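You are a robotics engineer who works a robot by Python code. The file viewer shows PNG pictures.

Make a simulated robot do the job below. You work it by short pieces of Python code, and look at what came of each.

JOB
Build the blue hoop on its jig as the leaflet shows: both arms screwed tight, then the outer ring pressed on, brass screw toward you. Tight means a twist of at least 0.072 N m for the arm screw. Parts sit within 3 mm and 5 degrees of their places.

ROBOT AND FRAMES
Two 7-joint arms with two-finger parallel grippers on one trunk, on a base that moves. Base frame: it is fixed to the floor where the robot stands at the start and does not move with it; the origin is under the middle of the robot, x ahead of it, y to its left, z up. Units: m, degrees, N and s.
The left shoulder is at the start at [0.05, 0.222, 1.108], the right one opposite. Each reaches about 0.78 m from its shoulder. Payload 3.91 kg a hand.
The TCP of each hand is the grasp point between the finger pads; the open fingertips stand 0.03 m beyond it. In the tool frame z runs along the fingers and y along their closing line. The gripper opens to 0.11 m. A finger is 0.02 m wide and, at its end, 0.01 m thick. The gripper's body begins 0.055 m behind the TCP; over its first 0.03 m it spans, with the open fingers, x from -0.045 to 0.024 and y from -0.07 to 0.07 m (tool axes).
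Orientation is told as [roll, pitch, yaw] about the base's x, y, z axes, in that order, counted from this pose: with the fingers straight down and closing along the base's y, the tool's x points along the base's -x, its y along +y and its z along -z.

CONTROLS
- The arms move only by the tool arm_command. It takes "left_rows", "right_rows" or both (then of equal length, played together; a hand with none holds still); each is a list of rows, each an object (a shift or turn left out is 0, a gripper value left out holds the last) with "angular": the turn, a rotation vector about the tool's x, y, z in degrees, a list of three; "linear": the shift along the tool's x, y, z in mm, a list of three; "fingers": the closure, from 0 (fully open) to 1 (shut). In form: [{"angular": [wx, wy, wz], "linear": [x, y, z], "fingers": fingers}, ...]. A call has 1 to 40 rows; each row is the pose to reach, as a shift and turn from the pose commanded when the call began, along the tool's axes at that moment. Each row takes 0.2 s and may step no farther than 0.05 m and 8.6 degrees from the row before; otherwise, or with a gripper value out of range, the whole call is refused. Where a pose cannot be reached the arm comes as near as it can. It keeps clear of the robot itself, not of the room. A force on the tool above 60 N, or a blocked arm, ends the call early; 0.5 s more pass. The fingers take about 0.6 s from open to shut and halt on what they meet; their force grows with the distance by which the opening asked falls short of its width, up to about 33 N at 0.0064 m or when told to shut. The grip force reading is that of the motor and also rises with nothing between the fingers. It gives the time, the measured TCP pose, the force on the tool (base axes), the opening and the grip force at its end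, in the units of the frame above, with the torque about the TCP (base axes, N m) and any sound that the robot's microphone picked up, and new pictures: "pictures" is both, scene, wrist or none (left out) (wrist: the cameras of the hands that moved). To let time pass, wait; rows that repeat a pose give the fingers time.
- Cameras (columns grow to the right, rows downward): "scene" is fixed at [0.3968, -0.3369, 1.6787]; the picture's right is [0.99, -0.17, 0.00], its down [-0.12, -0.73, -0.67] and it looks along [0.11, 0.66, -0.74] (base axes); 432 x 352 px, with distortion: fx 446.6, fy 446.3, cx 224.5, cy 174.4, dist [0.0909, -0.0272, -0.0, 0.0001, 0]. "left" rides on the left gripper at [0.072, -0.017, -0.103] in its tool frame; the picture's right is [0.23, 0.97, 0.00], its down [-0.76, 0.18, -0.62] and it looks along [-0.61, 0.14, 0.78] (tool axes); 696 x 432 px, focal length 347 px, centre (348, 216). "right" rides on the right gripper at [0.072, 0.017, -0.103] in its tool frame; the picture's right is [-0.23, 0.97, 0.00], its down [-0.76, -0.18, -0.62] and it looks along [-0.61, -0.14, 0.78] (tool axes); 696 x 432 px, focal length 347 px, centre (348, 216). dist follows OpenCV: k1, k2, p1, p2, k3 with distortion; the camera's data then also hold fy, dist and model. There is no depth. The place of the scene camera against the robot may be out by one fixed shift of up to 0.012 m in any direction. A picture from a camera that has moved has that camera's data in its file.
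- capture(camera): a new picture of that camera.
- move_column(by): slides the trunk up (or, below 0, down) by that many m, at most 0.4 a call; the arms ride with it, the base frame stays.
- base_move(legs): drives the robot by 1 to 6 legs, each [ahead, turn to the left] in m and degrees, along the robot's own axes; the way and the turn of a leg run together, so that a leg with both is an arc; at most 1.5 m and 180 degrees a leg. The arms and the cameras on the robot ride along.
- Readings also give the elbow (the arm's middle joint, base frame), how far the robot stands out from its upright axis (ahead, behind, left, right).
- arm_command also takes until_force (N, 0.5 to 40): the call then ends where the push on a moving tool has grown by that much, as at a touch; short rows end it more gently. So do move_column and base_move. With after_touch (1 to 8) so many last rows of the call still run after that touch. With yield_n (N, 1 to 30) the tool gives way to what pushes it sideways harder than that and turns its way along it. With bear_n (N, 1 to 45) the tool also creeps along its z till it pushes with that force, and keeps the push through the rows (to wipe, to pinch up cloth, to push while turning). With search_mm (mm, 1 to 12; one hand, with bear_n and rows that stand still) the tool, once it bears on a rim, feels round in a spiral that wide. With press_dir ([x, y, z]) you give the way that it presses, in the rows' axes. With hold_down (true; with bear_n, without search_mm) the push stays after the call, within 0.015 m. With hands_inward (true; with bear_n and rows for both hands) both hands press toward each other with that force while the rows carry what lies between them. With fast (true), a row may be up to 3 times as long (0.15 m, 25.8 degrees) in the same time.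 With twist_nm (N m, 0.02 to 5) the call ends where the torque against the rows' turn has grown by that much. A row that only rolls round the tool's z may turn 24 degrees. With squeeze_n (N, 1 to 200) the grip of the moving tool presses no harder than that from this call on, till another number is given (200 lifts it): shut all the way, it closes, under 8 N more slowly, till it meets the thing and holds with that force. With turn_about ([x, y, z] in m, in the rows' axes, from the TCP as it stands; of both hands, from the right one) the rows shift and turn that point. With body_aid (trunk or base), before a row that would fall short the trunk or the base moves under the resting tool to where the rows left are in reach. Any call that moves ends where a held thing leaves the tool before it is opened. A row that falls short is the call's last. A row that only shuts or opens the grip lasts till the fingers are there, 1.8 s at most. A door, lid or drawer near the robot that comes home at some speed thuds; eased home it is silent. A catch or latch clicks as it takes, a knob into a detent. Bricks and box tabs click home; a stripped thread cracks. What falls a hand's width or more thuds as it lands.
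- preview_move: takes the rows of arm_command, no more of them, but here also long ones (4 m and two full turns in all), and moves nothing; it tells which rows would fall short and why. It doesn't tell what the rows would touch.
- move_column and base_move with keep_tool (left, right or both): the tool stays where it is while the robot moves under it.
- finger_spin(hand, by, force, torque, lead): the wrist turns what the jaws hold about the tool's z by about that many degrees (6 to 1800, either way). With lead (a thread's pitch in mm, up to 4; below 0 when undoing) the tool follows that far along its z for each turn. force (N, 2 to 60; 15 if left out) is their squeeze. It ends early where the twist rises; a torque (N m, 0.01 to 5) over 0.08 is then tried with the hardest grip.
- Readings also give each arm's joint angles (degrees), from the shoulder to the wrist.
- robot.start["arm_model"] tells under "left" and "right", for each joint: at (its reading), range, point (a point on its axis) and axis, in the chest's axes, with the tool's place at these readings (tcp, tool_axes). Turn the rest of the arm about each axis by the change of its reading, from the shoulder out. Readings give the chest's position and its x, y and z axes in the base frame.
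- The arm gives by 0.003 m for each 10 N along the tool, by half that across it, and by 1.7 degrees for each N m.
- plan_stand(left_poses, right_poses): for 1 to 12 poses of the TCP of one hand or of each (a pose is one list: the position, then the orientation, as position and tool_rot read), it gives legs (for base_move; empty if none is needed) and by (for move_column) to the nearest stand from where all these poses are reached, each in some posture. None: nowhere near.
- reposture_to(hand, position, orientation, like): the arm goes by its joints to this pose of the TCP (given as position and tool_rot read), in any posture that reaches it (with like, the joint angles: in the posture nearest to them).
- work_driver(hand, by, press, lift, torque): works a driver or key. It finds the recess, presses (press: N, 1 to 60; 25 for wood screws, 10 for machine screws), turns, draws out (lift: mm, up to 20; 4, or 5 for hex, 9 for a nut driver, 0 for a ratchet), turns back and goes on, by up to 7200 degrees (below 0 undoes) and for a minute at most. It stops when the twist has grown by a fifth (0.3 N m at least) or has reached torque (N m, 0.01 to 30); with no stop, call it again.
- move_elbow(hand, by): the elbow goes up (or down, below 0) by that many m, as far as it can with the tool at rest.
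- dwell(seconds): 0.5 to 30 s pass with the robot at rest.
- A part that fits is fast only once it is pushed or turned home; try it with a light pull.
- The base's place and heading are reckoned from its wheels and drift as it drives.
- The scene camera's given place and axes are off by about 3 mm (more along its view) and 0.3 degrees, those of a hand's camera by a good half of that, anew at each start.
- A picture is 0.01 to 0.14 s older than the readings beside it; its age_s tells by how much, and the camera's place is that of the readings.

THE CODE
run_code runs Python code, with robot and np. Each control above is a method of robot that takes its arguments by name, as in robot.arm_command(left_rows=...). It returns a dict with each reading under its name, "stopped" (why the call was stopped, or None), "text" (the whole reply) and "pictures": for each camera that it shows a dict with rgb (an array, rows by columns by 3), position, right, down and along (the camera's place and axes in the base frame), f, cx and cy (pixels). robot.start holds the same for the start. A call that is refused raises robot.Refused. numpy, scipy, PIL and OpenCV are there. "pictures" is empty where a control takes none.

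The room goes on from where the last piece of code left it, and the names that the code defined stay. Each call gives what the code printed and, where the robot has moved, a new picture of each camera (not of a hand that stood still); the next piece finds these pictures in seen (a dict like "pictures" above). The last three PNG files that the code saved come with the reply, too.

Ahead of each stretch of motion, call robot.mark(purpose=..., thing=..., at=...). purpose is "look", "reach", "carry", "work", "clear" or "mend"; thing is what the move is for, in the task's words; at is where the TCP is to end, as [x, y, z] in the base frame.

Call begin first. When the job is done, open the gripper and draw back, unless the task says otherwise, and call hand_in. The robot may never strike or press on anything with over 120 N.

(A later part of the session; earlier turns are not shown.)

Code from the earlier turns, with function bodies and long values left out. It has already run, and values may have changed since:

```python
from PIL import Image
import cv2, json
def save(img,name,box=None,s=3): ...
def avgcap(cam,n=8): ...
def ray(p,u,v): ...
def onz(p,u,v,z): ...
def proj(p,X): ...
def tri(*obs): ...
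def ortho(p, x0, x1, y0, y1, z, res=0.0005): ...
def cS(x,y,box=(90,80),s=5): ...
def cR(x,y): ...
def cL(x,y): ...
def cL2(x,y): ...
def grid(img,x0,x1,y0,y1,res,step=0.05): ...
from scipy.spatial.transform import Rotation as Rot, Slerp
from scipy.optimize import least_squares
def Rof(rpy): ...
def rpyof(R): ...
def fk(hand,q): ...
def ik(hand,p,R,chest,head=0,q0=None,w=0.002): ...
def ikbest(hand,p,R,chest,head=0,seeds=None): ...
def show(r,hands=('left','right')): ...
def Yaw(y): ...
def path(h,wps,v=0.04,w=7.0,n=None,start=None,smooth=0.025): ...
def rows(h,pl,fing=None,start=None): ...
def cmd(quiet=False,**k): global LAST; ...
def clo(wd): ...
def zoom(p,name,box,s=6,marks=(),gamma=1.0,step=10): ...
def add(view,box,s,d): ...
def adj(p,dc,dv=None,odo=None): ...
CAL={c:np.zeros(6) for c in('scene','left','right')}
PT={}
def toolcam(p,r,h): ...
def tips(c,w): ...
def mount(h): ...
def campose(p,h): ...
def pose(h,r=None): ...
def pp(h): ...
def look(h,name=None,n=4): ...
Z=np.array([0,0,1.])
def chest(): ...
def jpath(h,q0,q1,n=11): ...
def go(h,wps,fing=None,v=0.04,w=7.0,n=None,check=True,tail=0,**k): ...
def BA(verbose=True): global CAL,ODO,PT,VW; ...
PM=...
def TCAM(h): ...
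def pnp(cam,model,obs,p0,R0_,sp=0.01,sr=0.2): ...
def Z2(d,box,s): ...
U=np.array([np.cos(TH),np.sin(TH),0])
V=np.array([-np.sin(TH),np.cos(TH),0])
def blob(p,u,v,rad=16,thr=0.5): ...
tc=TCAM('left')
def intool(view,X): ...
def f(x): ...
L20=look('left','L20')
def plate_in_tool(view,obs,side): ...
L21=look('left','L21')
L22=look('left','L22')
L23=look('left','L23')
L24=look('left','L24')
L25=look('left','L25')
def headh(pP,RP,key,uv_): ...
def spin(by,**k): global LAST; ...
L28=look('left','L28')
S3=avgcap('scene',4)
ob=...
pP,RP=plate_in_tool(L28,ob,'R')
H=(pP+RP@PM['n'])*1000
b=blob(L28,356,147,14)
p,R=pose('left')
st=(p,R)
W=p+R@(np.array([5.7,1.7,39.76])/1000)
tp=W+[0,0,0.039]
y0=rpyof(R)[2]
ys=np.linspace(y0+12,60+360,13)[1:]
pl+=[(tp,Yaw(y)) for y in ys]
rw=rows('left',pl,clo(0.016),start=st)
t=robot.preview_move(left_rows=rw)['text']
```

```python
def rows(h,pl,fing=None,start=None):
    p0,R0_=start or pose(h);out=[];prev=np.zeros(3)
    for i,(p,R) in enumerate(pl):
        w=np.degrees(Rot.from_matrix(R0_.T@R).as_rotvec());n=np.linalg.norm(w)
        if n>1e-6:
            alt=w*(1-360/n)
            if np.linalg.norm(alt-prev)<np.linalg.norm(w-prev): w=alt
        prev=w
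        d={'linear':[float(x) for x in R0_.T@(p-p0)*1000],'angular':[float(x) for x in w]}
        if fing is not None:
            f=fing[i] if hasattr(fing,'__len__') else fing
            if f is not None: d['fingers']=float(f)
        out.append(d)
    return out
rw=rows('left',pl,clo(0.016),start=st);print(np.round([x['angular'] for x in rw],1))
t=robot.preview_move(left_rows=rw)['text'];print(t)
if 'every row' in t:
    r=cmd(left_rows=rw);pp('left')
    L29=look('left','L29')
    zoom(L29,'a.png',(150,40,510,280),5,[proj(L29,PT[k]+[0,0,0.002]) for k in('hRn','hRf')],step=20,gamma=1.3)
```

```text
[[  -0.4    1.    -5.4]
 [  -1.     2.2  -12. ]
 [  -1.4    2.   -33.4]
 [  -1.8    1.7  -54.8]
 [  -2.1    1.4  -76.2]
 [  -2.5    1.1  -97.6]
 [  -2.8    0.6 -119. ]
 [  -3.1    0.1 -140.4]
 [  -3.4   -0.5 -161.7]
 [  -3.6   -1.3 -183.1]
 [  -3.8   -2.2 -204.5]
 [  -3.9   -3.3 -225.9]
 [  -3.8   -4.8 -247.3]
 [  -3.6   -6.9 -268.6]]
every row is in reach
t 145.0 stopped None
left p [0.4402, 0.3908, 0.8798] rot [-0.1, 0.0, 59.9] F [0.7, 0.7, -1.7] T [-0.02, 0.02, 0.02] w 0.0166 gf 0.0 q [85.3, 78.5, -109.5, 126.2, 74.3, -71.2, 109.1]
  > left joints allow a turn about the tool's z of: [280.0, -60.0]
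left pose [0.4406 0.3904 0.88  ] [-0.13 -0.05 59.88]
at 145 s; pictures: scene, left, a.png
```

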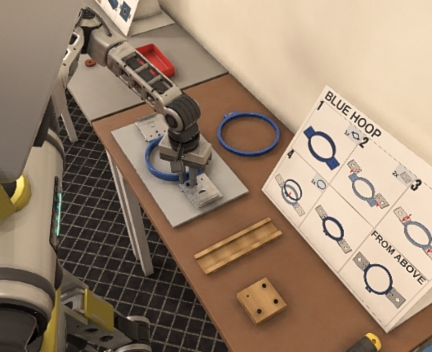

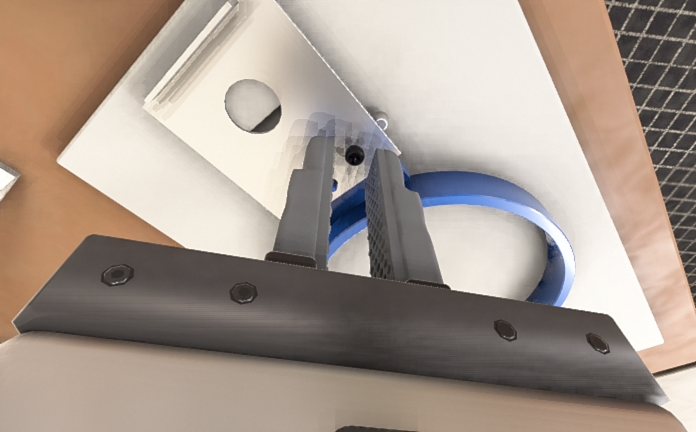

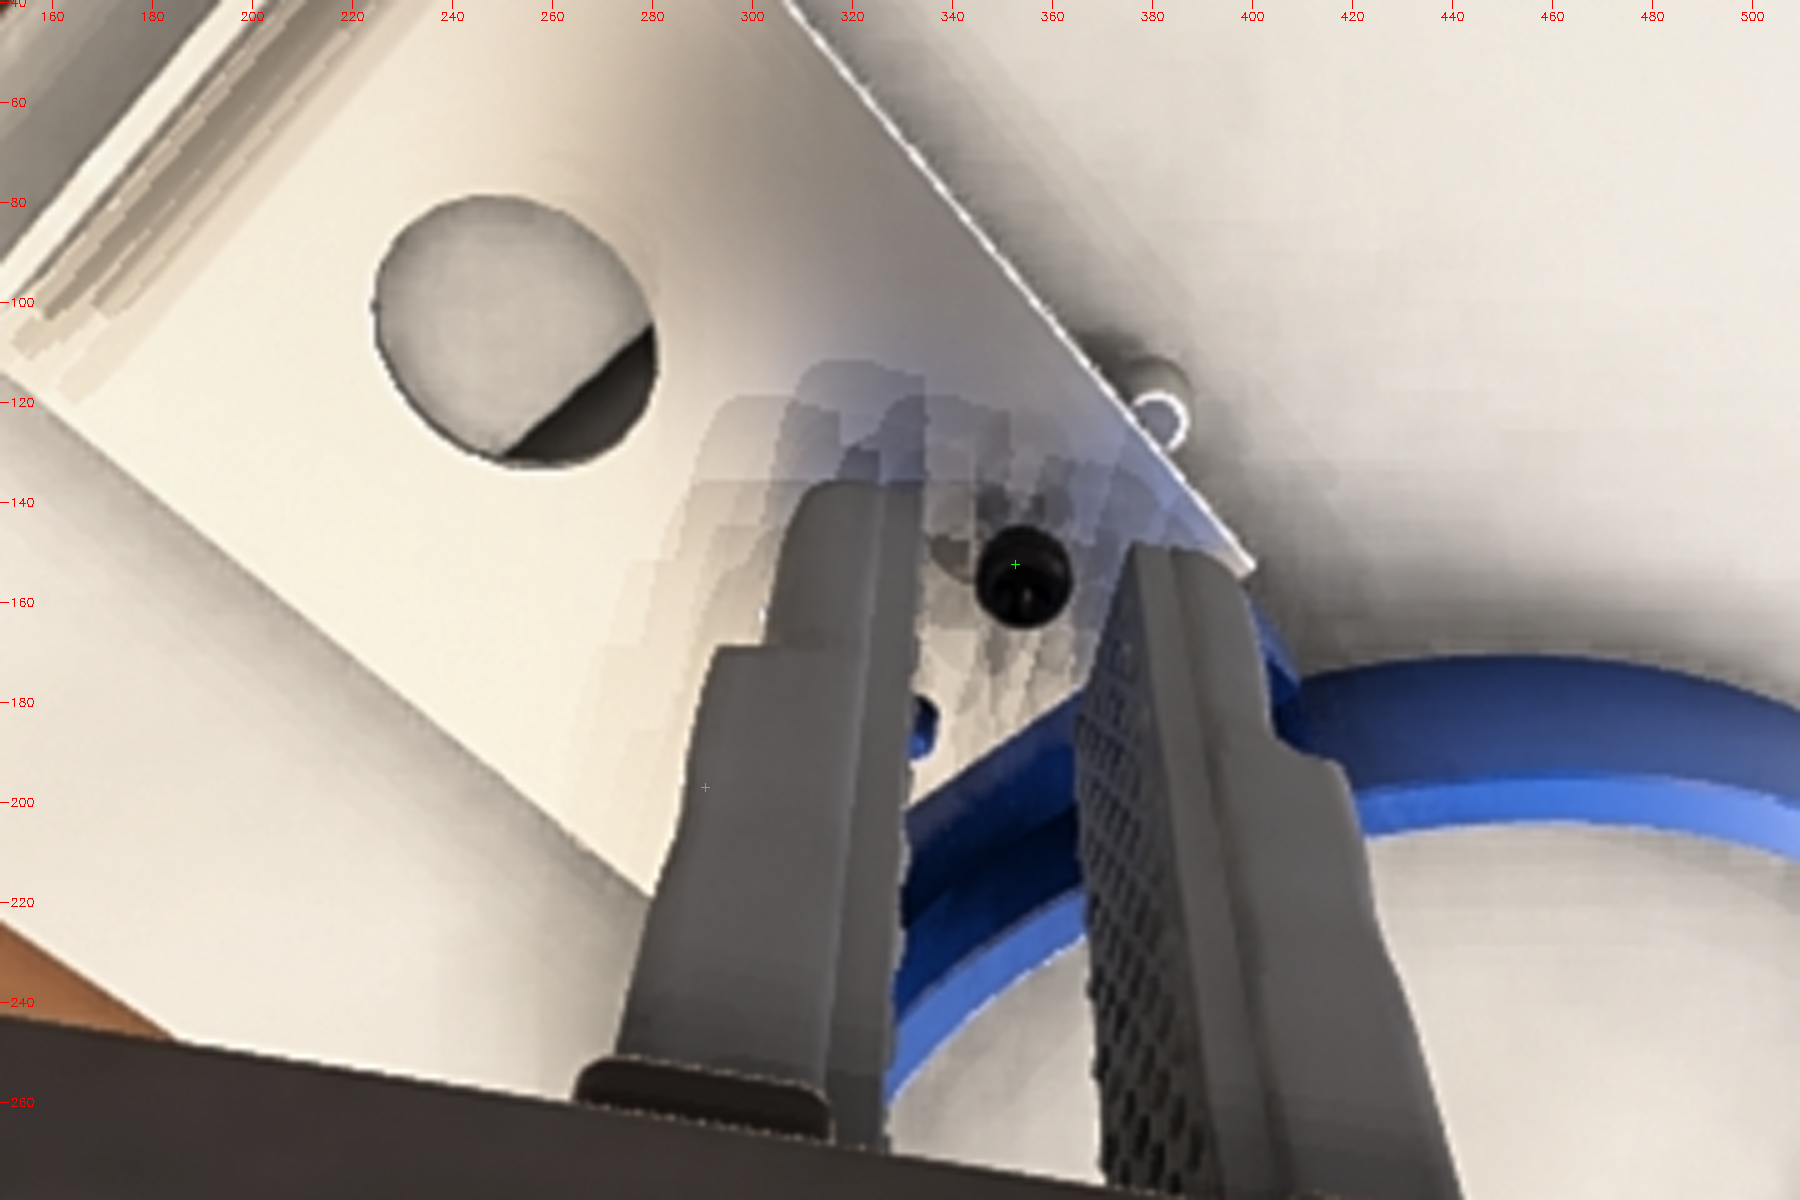

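```python
from scipy.ndimage import map_coordinates, gaussian_filter
def fmask(w):
    m=np.zeros((432,696),np.uint8)
    for s in(-1,1):
        P=[[x,s*(w/2+y),z] for x in(-.012,.012) for y,z in((-0.001,0.031),(0.013,0.031),(0.017,0.0),(0.02,-0.03),(-0.001,-0.03))]
        cv2.fillConvexPoly(m,cv2.convexHull(proj(tc,np.array(P)).astype(np.int32)),1)
    cv2.fillPoly(m,[np.array([[0,220],[90,225],[696,310],[696,432],[0,432]])],1)
    return m
def plate_edges():
    P=[];N=[]
    for b in np.arange(-0.068,0.0131,0.002):
        for s in(-1,1):
            if abs(b)>0.006: P.append([s*0.036,b,0]);N.append([s,0,0])
    for a in np.arange(-0.034,0.0341,0.002): P.append([a,0.015,0]);N.append([0,1,0])
    for t in np.linspace(0,2*np.pi,48,endpoint=False):
        P.append([BIGR*np.cos(t),-0.0432+BIGR*np.sin(t),0]);N.append([-np.cos(t),-np.sin(t),0])
    return np.array(P),np.array(N,float)
BIGR=0.011
def autoplate(view,side,w,name=None,verbose=True):
    raw=dict(view);p,R=campose(view['raw'],'left') if 'raw' in view else campose(adj(view,-CAL['left']),'left')
    Rw=np.array([U,V,Z]).T if side=='R' else np.array([-U,-V,Z]).T
    cw=(PT['h%sn'%side]+PT['h%sf'%side])/2+[0,0,0.0022]
    p0=R.T@(cw-p);R0_=R.T@Rw;P,N=plate_edges();g=gaussian_filter(view['rgb'].astype(float).mean(2),0.5);m=fmask(w)
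    x=np.zeros(6)
    def T(x): return p0+x[:3],R0_@Rot.from_rotvec(x[3:]).as_matrix()
    for rng in(8,4,2.5,2):
        pp_,RR=T(x);uv=proj(tc,P@RR.T+pp_);n2=proj(tc,(P+N*1e-3)@RR.T+pp_)-uv
        tg=proj(tc,(P+np.cross(N,[0,0,1])*1e-3)@RR.T+pp_)-uv;tg/=np.linalg.norm(tg,axis=1)[:,None]
        n2-=tg*(n2*tg).sum(1)[:,None];n2/=np.linalg.norm(n2,axis=1)[:,None]
        ok=(uv[:,0]>6)&(uv[:,0]<690)&(uv[:,1]>4)&(uv[:,1]<425)
        ok[ok]&=m[uv[ok,1].astype(int),uv[ok,0].astype(int)]==0
        ts=np.arange(-rng,rng+.01,0.125)
        def prof(o): 
            q=uv[:,None]+n2[:,None]*(ts+o)[None,:,None]
            return sum(map_coordinates(g,[q[...,1]+tg[:,None,1]*k,q[...,0]+tg[:,None,0]*k],order=1,mode='nearest') for k in(-1,0,1))/3
        d=prof(-0.7)-prof(0.7);j=d.argmax(1);ok&=d.max(1)>8
        tgt=uv+n2*ts[j][:,None]
        facing=((N@RR.T)*(tc['position']-(P@RR.T+pp_))).sum(1)>0
        PP=P.copy();PP[facing&(np.arange(len(P))<len(P)-48),2]=-0.0008
        def f(x):
            a,B_=T(x);e=((proj(tc,PP[ok]@B_.T+a)-tgt[ok])*n2[ok]).sum(1)
            return np.r_[np.sign(e)*np.sqrt(2*np.log1p((e/0.5)**2))/1.5,x[:3]/0.0015,x[3:5]/0.004,x[5]/0.03]
        x=least_squares(f,x,x_scale=1e-3).x
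    a,B_=T(x);e=((proj(tc,PP[ok]@B_.T+a)-tgt[ok])*n2[ok]).sum(1)
    if verbose: print('  plate fit n',ok.sum(),'med',np.round(np.median(np.abs(e)),2),'dx',np.round(x[:3]*1000,1),'rot',np.round(np.degrees(x[3:]),2))
    if name: zoom(view,name,(130,0,610,290),3,list(tgt[ok]),step=20)
    return a,B_
for nm,vw,w,man in (('L20',L20,.0082,[-0.92,-3.78,54.95]),('L21',L21,.0082,[-.45,1.88,40.15]),('L22',L22,.0082,[.34,.33,37.8]),('L23',L23,.0082,[-.27,-.48,30.45]),('L24',L24,.013,[.65,-.2,31.5]),('L25',L25,.0153,[1.66,.86,30.5]),('L28',L28,.02,[5.7,2.35,39.76]),('L29',L29,.0166,None)):
    a,B_=autoplate(vw,'R',w,'a.png' if nm=='L29' else ('b.png' if nm=='L25' else None));print(nm,np.round((a+B_@PM['n'])*1000,2),man)
print(blob(L29,354,155,14))
```

```text
plate fit n 111 med 0.21 dx [ 1.1 -0.2 -1.8] rot [-0.04  0.26  0.28]
L20 [-0.68 -3.81 54.46] [-0.92, -3.78, 54.95]
  plate fit n 98 med 0.24 dx [-0.2  0.7  1. ] rot [ 0.05 -0.08  0.43]
L21 [-0.68  2.72 40.47] [-0.45, 1.88, 40.15]
  plate fit n 99 med 0.24 dx [-1.1 -0.  -0.2] rot [ 0.05 -0.09  0.4 ]
L22 [ 0.48  1.21 37.71] [0.34, 0.33, 37.8]
  plate fit n 105 med 0.36 dx [ 0.7 -0.4 -0.2] rot [0.05 0.15 0.52]
L23 [ 0.11 -1.23 29.91] [-0.27, -0.48, 30.45]
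  plate fit n 110 med 0.34 dx [-0.4 -0.4 -0.8] rot [0.14 0.41 0.58]
L24 [ 1.34 -0.71 30.21] [0.65, -0.2, 31.5]
  plate fit n 118 med 0.35 dx [ 0.3 -0.1 -0.7] rot [-0.08 -0.07  0.81]
L25 [ 1.64  0.61 30.37] [1.66, 0.86, 30.5]
  plate fit n 110 med 0.27 dx [-0.1 -0.2 -0.8] rot [0.03 0.04 1.02]
L28 [ 5.6   2.13 39.37] [5.7, 2.35, 39.76]
  plate fit n 114 med 0.16 dx [ 1.6  0.1 -0.7] rot [0.25 0.44 1.07]
L29 [ 2.13  0.96 38.57] None
(354.16694164276123, 154.8600959777832, 19.35856819152832, 20.591428756713867, 175.54833984375)
at 145 s; pictures: b.png, a.png
```

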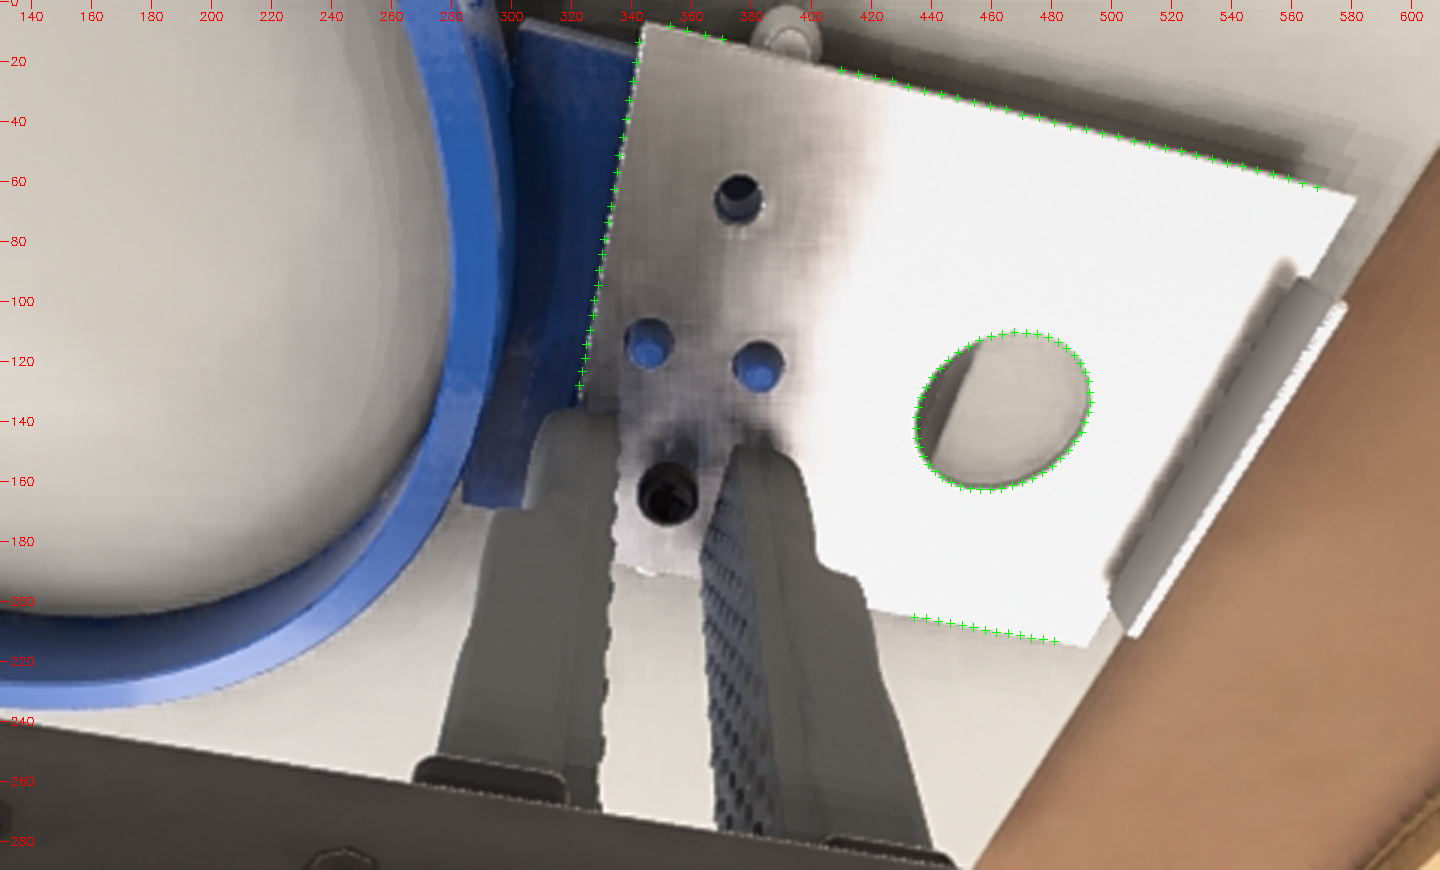

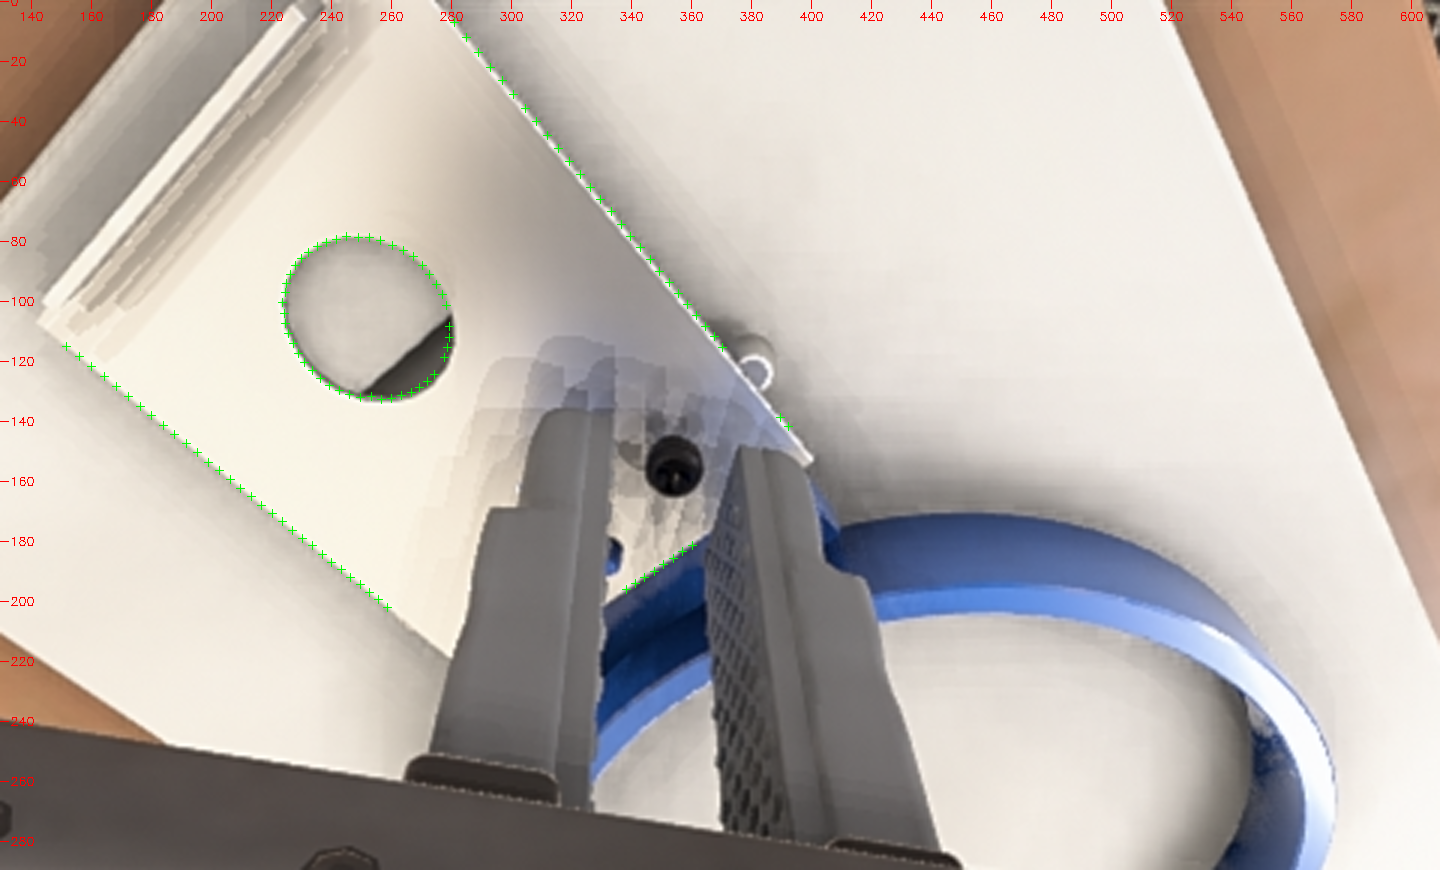

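```python
def autoplate(view,side,w,name=None,verbose=True):
    p,R=campose(adj(view,-CAL['left']),'left')
    Rw=np.array([U,V,Z]).T if side=='R' else np.array([-U,-V,Z]).T
    cw=(PT['h%sn'%side]+PT['h%sf'%side])/2+[0,0,0.0022]
    p0=R.T@(cw-p);R0_=R.T@Rw;P,N=plate_edges();g=gaussian_filter(view['rgb'].astype(float).mean(2),0.5);m=fmask(w-0.001)
    x=np.zeros(6);big=np.arange(len(P))>=len(P)-48;inner=(~big)&(N[:,1]>0.5)
    def T(x): return p0+x[:3],R0_@Rot.from_rotvec(x[3:]).as_matrix()
    for rng in(8,4,3,2.5):
        pp_,RR=T(x);uv=proj(tc,P@RR.T+pp_);n2=proj(tc,(P+N*1e-3)@RR.T+pp_)-uv
        tg=proj(tc,(P+np.cross(N,[0,0,1])*1e-3)@RR.T+pp_)-uv;tg/=np.linalg.norm(tg,axis=1)[:,None]
        n2-=tg*(n2*tg).sum(1)[:,None];n2/=np.linalg.norm(n2,axis=1)[:,None]
        ok=(uv[:,0]>6)&(uv[:,0]<690)&(uv[:,1]>4)&(uv[:,1]<425)
        ok[ok]&=m[uv[ok,1].astype(int),uv[ok,0].astype(int)]==0
        ts=np.arange(-rng,rng+.01,0.125)
        def prof(o): 
            q=uv[:,None]+n2[:,None]*(ts+o)[None,:,None]
            return sum(map_coordinates(g,[q[...,1]+tg[:,None,1]*k,q[...,0]+tg[:,None,0]*k],order=1,mode='nearest') for k in(-1,0,1))/3
        d=prof(-0.7)-prof(0.7);j=d.argmax(1);ok&=d.max(1)>8
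        tgt=uv+n2*ts[j][:,None]
        facing=((N@RR.T)*(tc['position']-(P@RR.T+pp_))).sum(1)>0
        PP=P.copy();PP[facing&~big,2]=-0.0008
        wt=np.where(big,0.6,1.0);wt[inner]=min(3,np.sqrt(20/max(1,(ok&inner).sum())))
        def f(x):
            a,B_=T(x);e=((proj(tc,PP[ok]@B_.T+a)-tgt[ok])*n2[ok]).sum(1)-0.15
            return np.r_[wt[ok]*np.sign(e)*np.sqrt(2*np.log1p((e/0.8)**2)),x[:3]/0.0015,x[3:5]/0.004,x[5]/0.03]
        x=least_squares(f,x,x_scale=1e-3).x
    a,B_=T(x);e=((proj(tc,PP[ok]@B_.T+a)-tgt[ok])*n2[ok]).sum(1)
    if verbose: print('  plate fit n',ok.sum(),(ok&inner).sum(),'med',np.round(np.median(np.abs(e)),2),'dx',np.round(x[:3]*1000,1),'rot',np.round(np.degrees(x[3:]),2))
    if name: zoom(view,name,(130,0,610,290),3,list(tgt[ok]),step=20)
    return a,B_
def platecam(a,B_):
    q=dict(tc);q['position']=B_.T@(tc['position']-a)
    for k in('right','down','along'): q[k]=B_.T@tc[k]
    return q
PC={}
for nm,vw,w,man in (('L20',L20,.0082,[-0.92,-3.78,54.95]),('L21',L21,.0082,[-.45,1.88,40.15]),('L22',L22,.0082,[.34,.33,37.8]),('L23',L23,.0082,[-.27,-.48,30.45]),('L24',L24,.013,[.65,-.2,31.5]),('L25',L25,.0153,[1.66,.86,30.5]),('L28',L28,.02,[5.7,2.35,39.76]),('L29',L29,.0166,None)):
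    a,B_=autoplate(vw,'R',w);PC[nm]=platecam(a,B_);print(nm,np.round((a+B_@PM['n'])*1000,2),man)
X,e=tri((PC['L28'],356.3,146.7),(PC['L29'],354.17,154.86));print(X*1000,e,(a+B_@X)*1000)
X,e=tri((PC['L24'],351.6,164.7),(PC['L25'],352.1,164.1));print(X*1000,e)
```

```text
plate fit n 111 6 med 0.28 dx [ 1.1 -0.2 -1.8] rot [-0.04  0.05  0.22]
L20 [-0.65 -3.7  54.49] [-0.92, -3.78, 54.95]
  plate fit n 106 3 med 0.47 dx [0.1 0.1 0.4] rot [0.04 0.05 0.4 ]
L21 [-0.32  2.14 39.77] [-0.45, 1.88, 40.15]
  plate fit n 106 3 med 0.39 dx [-0.9 -0.6 -0.6] rot [0.   0.03 0.36]
L22 [ 0.7   0.6  37.23] [0.34, 0.33, 37.8]
  plate fit n 106 1 med 0.54 dx [ 0.7  0.8 -0. ] rot [ 0.09 -0.05  0.6 ]
L23 [ 0.02 -0.16 30.14] [-0.27, -0.48, 30.45]
  plate fit n 108 3 med 0.51 dx [-0.5  0.  -0.6] rot [-0.04  0.3   0.47]
L24 [ 1.24 -0.24 30.41] [0.65, -0.2, 31.5]
  plate fit n 118 22 med 0.38 dx [ 0.4 -0.2 -0.9] rot [-0.06 -0.06  0.79]
L25 [ 1.72  0.54 30.15] [1.66, 0.86, 30.5]
  plate fit n 109 23 med 0.38 dx [-0.  -0.2 -1. ] rot [0.03 0.06 1.01]
L28 [ 5.61  2.09 39.21] [5.7, 2.35, 39.76]
  plate fit n 114 6 med 0.26 dx [ 1.5  0.4 -0.6] rot [0.17 0.24 1.06]
L29 [ 1.98  1.2  38.68] None
[-19.8156   0.5219   3.1332] [array([-0.2,  0.2]), array([-0.2, -0.2])] [ 1.515   1.4819 35.5438]
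[-19.9857   0.3121   3.8197] [array([-0.7,  0. ]), array([-0.7,  0. ])]
at 145 s; pictures: none, as the robot has not moved
```

```python
def headfit(side,key,w,hh,name=None):
    vw=look('left');a,B_=autoplate(vw,side,w,verbose=False)
    c0=a+B_@(np.array(PM[key])+[0,0,hh]);u,v=proj(tc,c0);b=blob(vw,u,v,13,0.45)
    X=onz(tc,b[0],b[1],c0[2])
    print('  hole',np.round((a+B_@PM[key])*1000,2),'head',np.round(X*1000,2),'blob',np.round(b,1),'h',headh(a,B_,key,np.array(b[:2])))
    if name: zoom(vw,name,(300,115,400,215),8,[b[:2],proj(tc,[0,0,c0[2]])],gamma=0.6)
    return vw,a,B_,X
robot.mark(purpose='work',thing='first screw',at=[0.4395,0.391,0.872])
rw=[{'linear':[0.8,0.8,1.5],'angular':[0,0,8],'fingers':clo(0.013)},{'linear':[1.5,1.5,3],'angular':[0,0,16]},{'linear':[1.5,1.5,4.5],'angular':[0,0,24]},{'linear':[1.5,1.5,7.3],'angular':[0,0,25]}]
r=cmd(left_rows=rw);pp('left')
vw,a,B_,X=headfit('R','n',0.013,0.0031,'a.png')
```

```text
t 146.2 stopped None
left p [0.4382, 0.39, 0.8719] rot [-0.1, 0.0, 34.7] F [1.2, 0.4, -0.7] T [0.0, 0.0, 0.03] w 0.0132 gf 0.2 q [83.7, 78.4, -109.6, 126.1, 73.1, -70.2, 84.3]
  > left joints allow a turn about the tool's z of: [260.0, -80.0]
left pose [0.4381 0.3905 0.8718] [-0.12 -0.09 34.74]
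  hole [ 0.18 -0.93 31.24] head [-0.27 -0.17 28.14] blob [349.6 165.7  19.6  20.9 162.4] h (np.float64(4.1), array([-1.5,  0. ]))
at 146 s; pictures: scene, left, a.png
```

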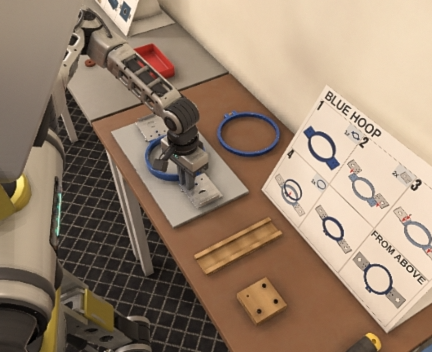

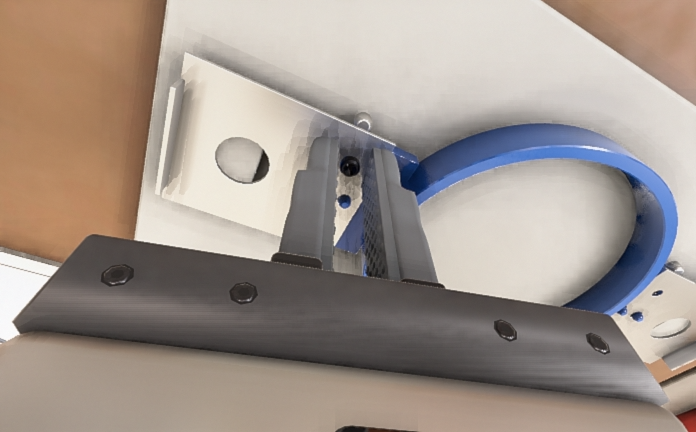

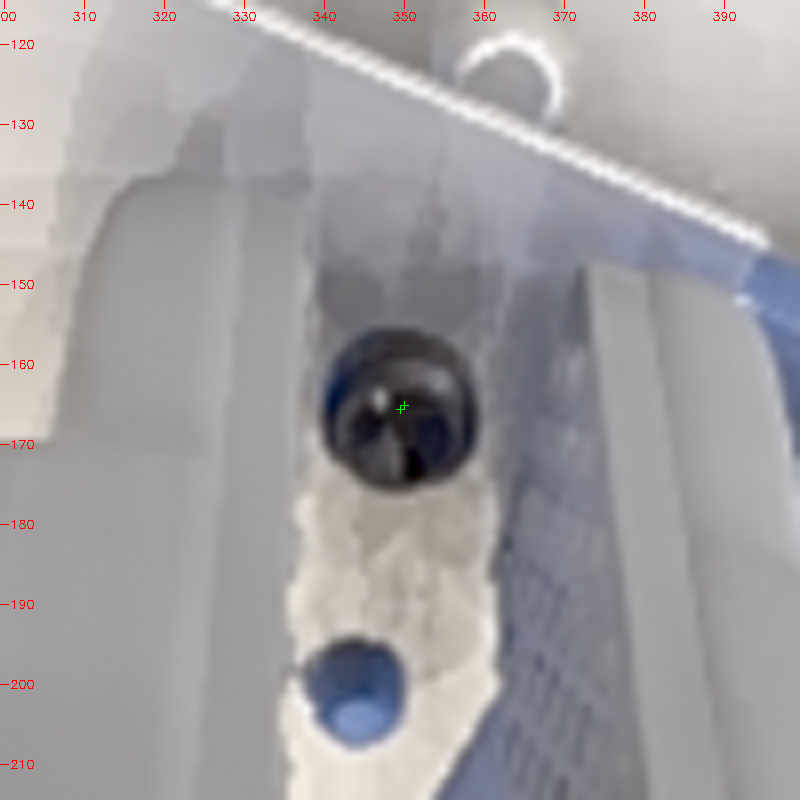

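```python
def stroke(deg=210,tw=0.06,sq=15,feed=0.3,step=21,close=True):
    n=int(np.ceil(deg/step));rw=[{'fingers':1.0}] if close else []
    rw+=[{'angular':[0,0,float(deg*(i+1)/n)],'linear':[0,0,float(feed*(i+1)/n)]} for i in range(n)]
    r=cmd(left_rows=rw,twist_nm=tw,squeeze_n=sq);pp('left');return r
r=stroke()
vw=look('left');a,B_=autoplate(vw,'R',0.0082);print((a+B_@PM['n'])*1000)
zoom(vw,'a.png',(300,115,400,215),8,gamma=0.6)
```

```text
t 149.2 stopped None
left p [0.4396, 0.3905, 0.8724] rot [0.2, 0.3, -175.1] F [2.6, 1.2, 0.0] T [0.03, -0.04, 0.02] w 0.008 gf 20.0 q [93.0, 77.5, -120.1, 125.8, 73.8, -67.5, -125.0]
  > left joints allow a turn about the tool's z of: [50.0, -290.0]
left pose [0.4399 0.3904 0.8734] [   0.24    0.32 -175.1 ]
  plate fit n 117 21 med 0.39 dx [-0.2 -0.  -1.1] rot [-0.03 -0.03  1.14]
[-0.6322 -0.0862 31.685 ]
at 149 s; pictures: scene, left, a.png
```

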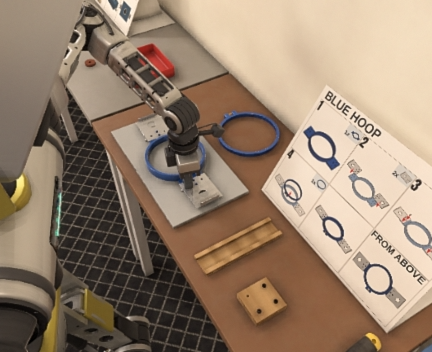

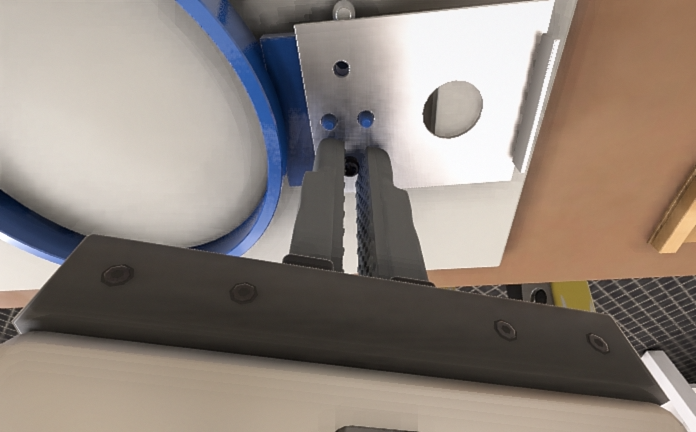

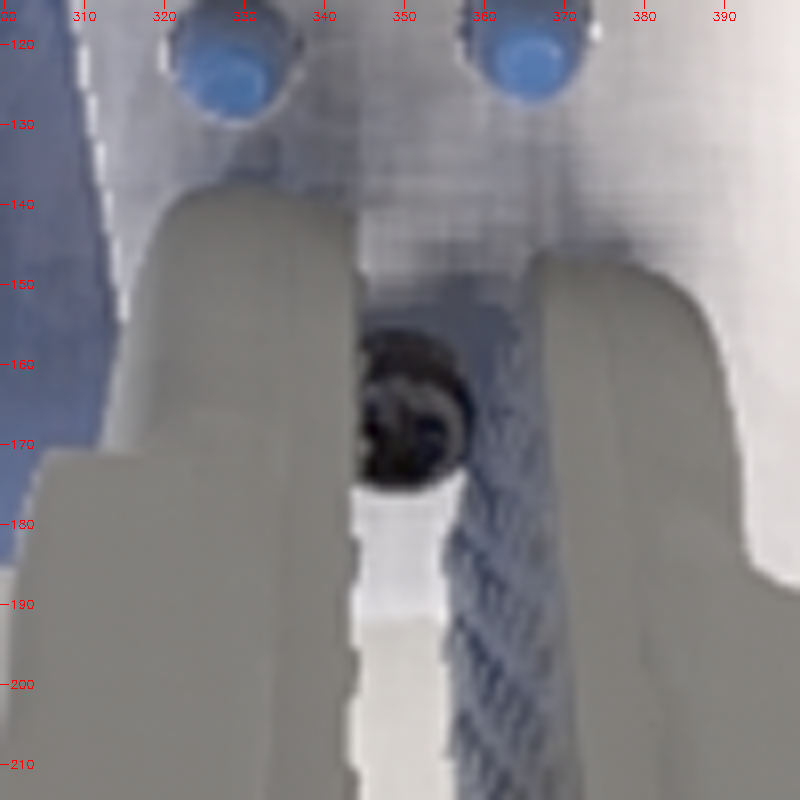

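```python
def back(deg=210,dxy=(0,0),dz=0.0,lift=4.0,w=0.013):
    n=int(np.ceil(deg/23.5));rw=[{'fingers':clo(w)}]
    if n<4: n=4
    for i in range(n):
        t=(i+1)/n;s=(0.5-0.5*np.cos(np.pi*t))*0.35+0.65*t
        z=-lift*min(1,(i+1)/1.3) if i<n-1 else dz
        rw.append({'angular':[0,0,float(-deg*s)],'linear':[float(dxy[0]*t),float(dxy[1]*t),float(z)]})
    return rw
def backrows(deg,dxy=(0,0),dz=0.0,lift=4.0,w=0.013):
    n=max(int(np.ceil((deg-16)/23.5)),1)
    rw=[{'fingers':clo(w)},{'angular':[0,0,-min(8,deg/3)],'linear':[0,0,-lift]}]
    a0=min(8,deg/3)
    for i in range(n): rw.append({'angular':[0,0,float(-a0-(deg-2*a0)*(i+1)/n)],'linear':[0,0,-lift]})
    rw.append({'angular':[0,0,float(-deg)],'linear':[float(dxy[0]),float(dxy[1]),float(dz)]})
    return rw
for k in range(2):
    r=cmd(left_rows=backrows(210,dz=0.0 if k==0 else -0.3),quiet=True);pp('left')
    vw,a,B_,X=headfit('R','n',0.013,0.0027-0.0004*k,'a.png')
    zt=(a+B_@PM['n'])[2]*1000
    if np.hypot(X[0],X[1])>0.0012 or not 30.4<zt<32.2: print('check');break
    r=stroke()
    if r['stopped']: break
```

```text
> left joints allow a turn about the tool's z of: [260.0, -80.0]
left pose [0.4386 0.3896 0.8729] [-0.15 -0.02 35.06]
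  hole [ 0.74  0.11 31.06] head [ 0.49  0.6  28.36] blob [351.7 164.3  19.8  20.3 160.1] h (np.float64(3.3), array([-1.,  0.]))
t 155.4 stopped None
left p [0.4399, 0.39, 0.8707] rot [0.2, 0.3, -175.0] F [2.5, -0.6, -0.1] T [0.01, -0.07, 0.04] w 0.0081 gf 14.6 q [93.7, 77.5, -120.5, 126.0, 73.9, -67.7, -124.7]
  > left joints allow a turn about the tool's z of: [50.0, -290.0]
left pose [0.44   0.3897 0.8734] [   0.25    0.36 -174.92]
  > left joints allow a turn about the tool's z of: [260.0, -80.0]
left pose [0.4378 0.3897 0.8727] [-0.06  0.01 35.15]
  hole [ 0.52 -0.48 30.96] head [ 0.4  -0.29 28.66] blob [349.7 163.7  19.6  20.6 164. ] h (np.float64(2.6), array([-0.4,  0. ]))
t 161.4 stopped None
left p [0.44, 0.3896, 0.871] rot [0.3, 0.2, -175.2] F [3.3, 0.4, -0.5] T [-0.05, -0.11, -0.02] w 0.0077 gf 19.9 q [92.6, 77.6, -119.2, 126.0, 74.1, -68.0, -125.2]
  > left joints allow a turn about the tool's z of: [50.0, -290.0]
left pose [0.4384 0.3899 0.8731] [   0.41    0.13 -175.18]
at 161 s; pictures: scene, a.png
```

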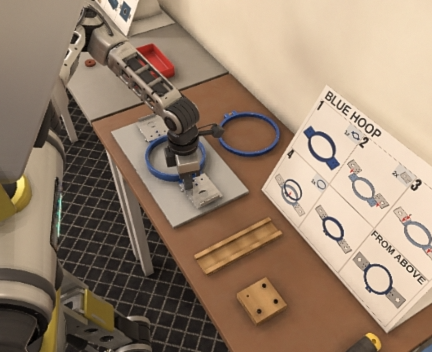

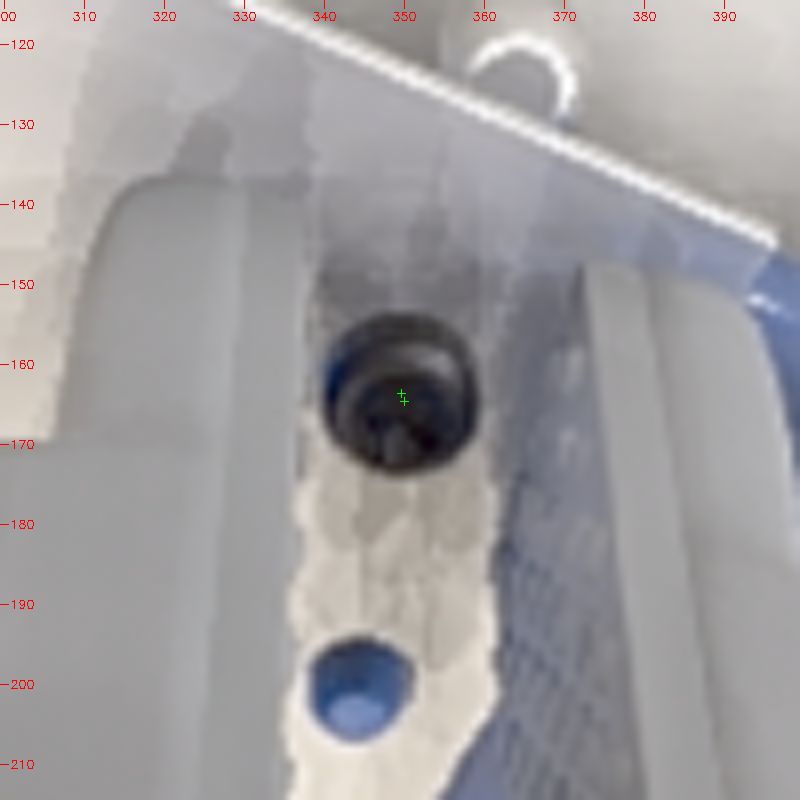

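```python
vw2=look('left',n=8)
def headpic(vs,name):
    out=[]
    for v in vs:
        a=v['rgb'][148:182,334:368].astype(float);a=np.clip(255*(a/110.)**0.7,0,255).astype(np.uint8)
        out.append(cv2.resize(a,None,fx=14,fy=14,interpolation=cv2.INTER_CUBIC))
    Image.fromarray(np.hstack(out)).save(name)
headpic([vw,vw2],'a.png')
a,B_=autoplate(vw2,'R',0.0082);print((a+B_@PM['n'])*1000)
zoom(vw2,'b.png',(280,10,440,200),7,gamma=0.8)
```

```text
plate fit n 113 22 med 0.37 dx [-1.   0.3 -1. ] rot [-0.04 -0.07  1.08]
[ 0.2782 -0.2611 31.4131]
at 161 s; pictures: a.png, b.png
```

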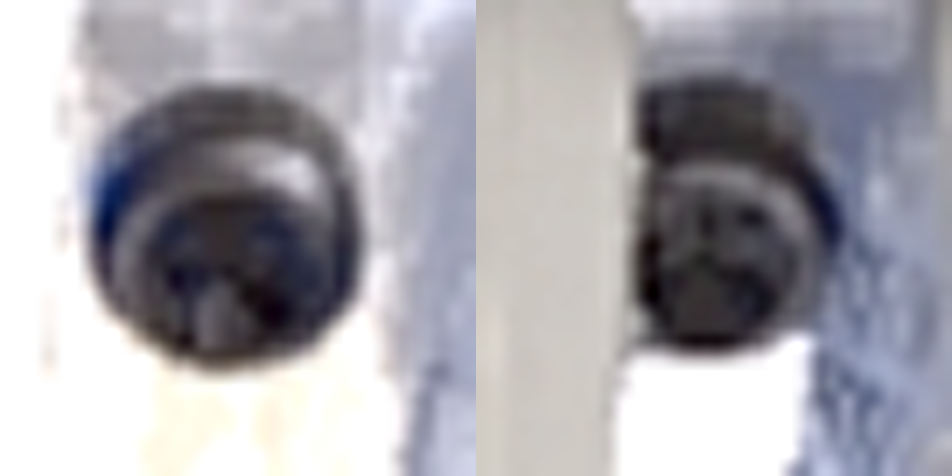

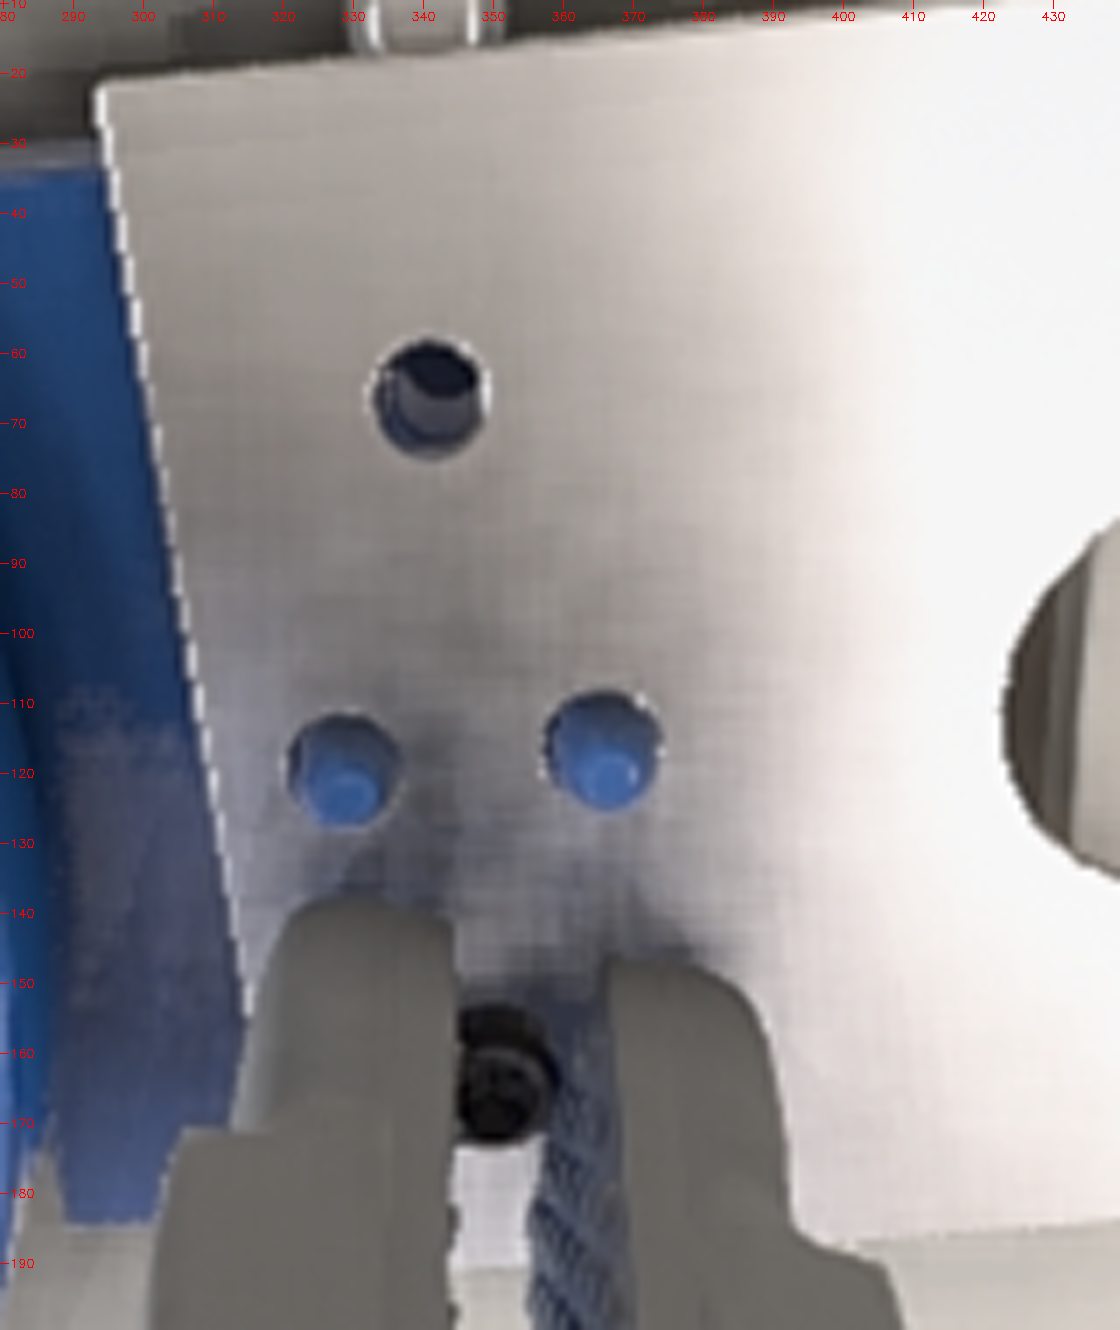

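```python
r=cmd(left_rows=backrows(210,dz=0.1),quiet=True);pp('left')
vw,a,B_,X=headfit('R','n',0.013,0.0019,'b.png')
zt=(a+B_@PM['n'])[2]*1000
if np.hypot(X[0],X[1])<0.0012 and 30.2<zt<31.3:
    r=stroke(tw=0.10,sq=25,feed=0.0,step=5.6)
    vw2=look('left',n=8);headpic([vw,vw2],'a.png')
```

```text
> left joints allow a turn about the tool's z of: [260.0, -80.0]
left pose [0.4381 0.3892 0.8736] [-0.12 -0.02 35.27]
  hole [-0.04 -0.12 30.94] head [-0.14  0.04 29.04] blob [350.1 164.5  19.8  20.2 178.7] h (np.float64(2.1), array([-0.3, -0. ]))
t 173.1 stopped None
left p [0.4388, 0.3903, 0.8717] rot [0.3, 0.4, -175.1] F [3.6, 0.6, 0.1] T [-0.02, -0.07, 0.02] w 0.0078 gf 23.4 q [93.8, 77.7, -120.3, 126.1, 74.1, -67.8, -125.0]
  > left joints allow a turn about the tool's z of: [50.0, -290.0]
left pose [0.44   0.3896 0.8721] [   0.38    0.37 -175.08]
at 173 s; pictures: scene, b.png, a.png
```

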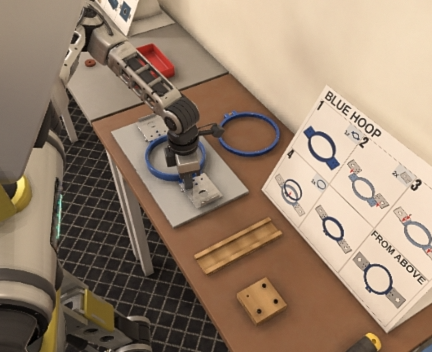

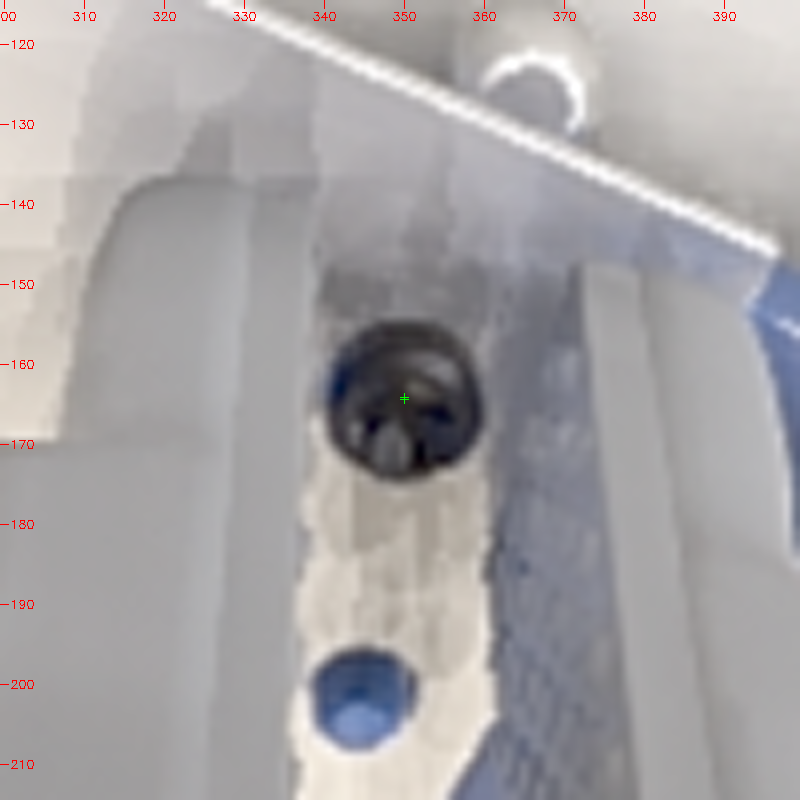

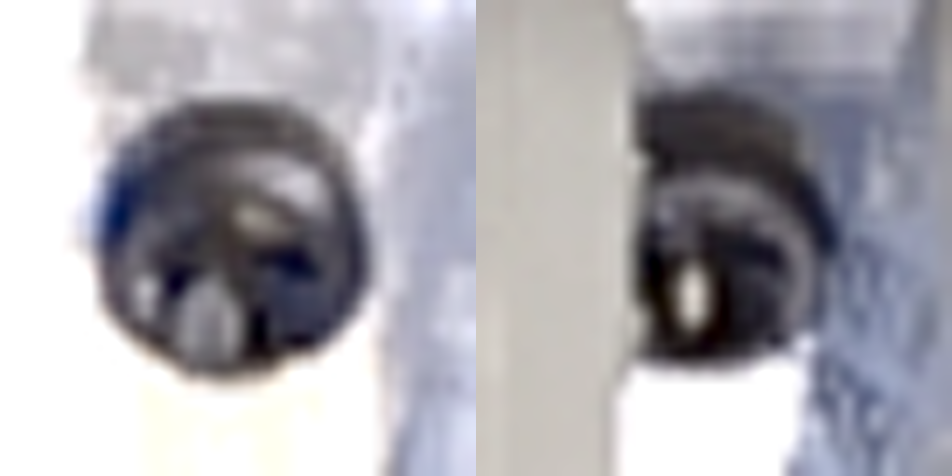

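```python
r=cmd(left_rows=backrows(210,dz=0.1),quiet=True);pp('left')
vw,a,B_,X=headfit('R','n',0.013,0.0016,'b.png')
zt=(a+B_@PM['n'])[2]*1000
if np.hypot(X[0],X[1])<0.0012 and 30.2<zt<31.3:
    r=stroke(tw=0.10,sq=25,feed=0.0,step=7)
    vw2=look('left',n=8);headpic([vw,vw2],'a.png')
```

```text
> left joints allow a turn about the tool's z of: [260.0, -80.0]
left pose [0.4388 0.3896 0.8713] [-0.15  0.07 35.22]
  hole [-0.28 -1.   29.2 ] head [-0.3  -0.63 27.6 ] blob [348.5 166.2  19.8  20.7 159.5] h (np.float64(1.8), array([-0.9,  0. ]))
at 176 s; pictures: scene, left, b.png
```

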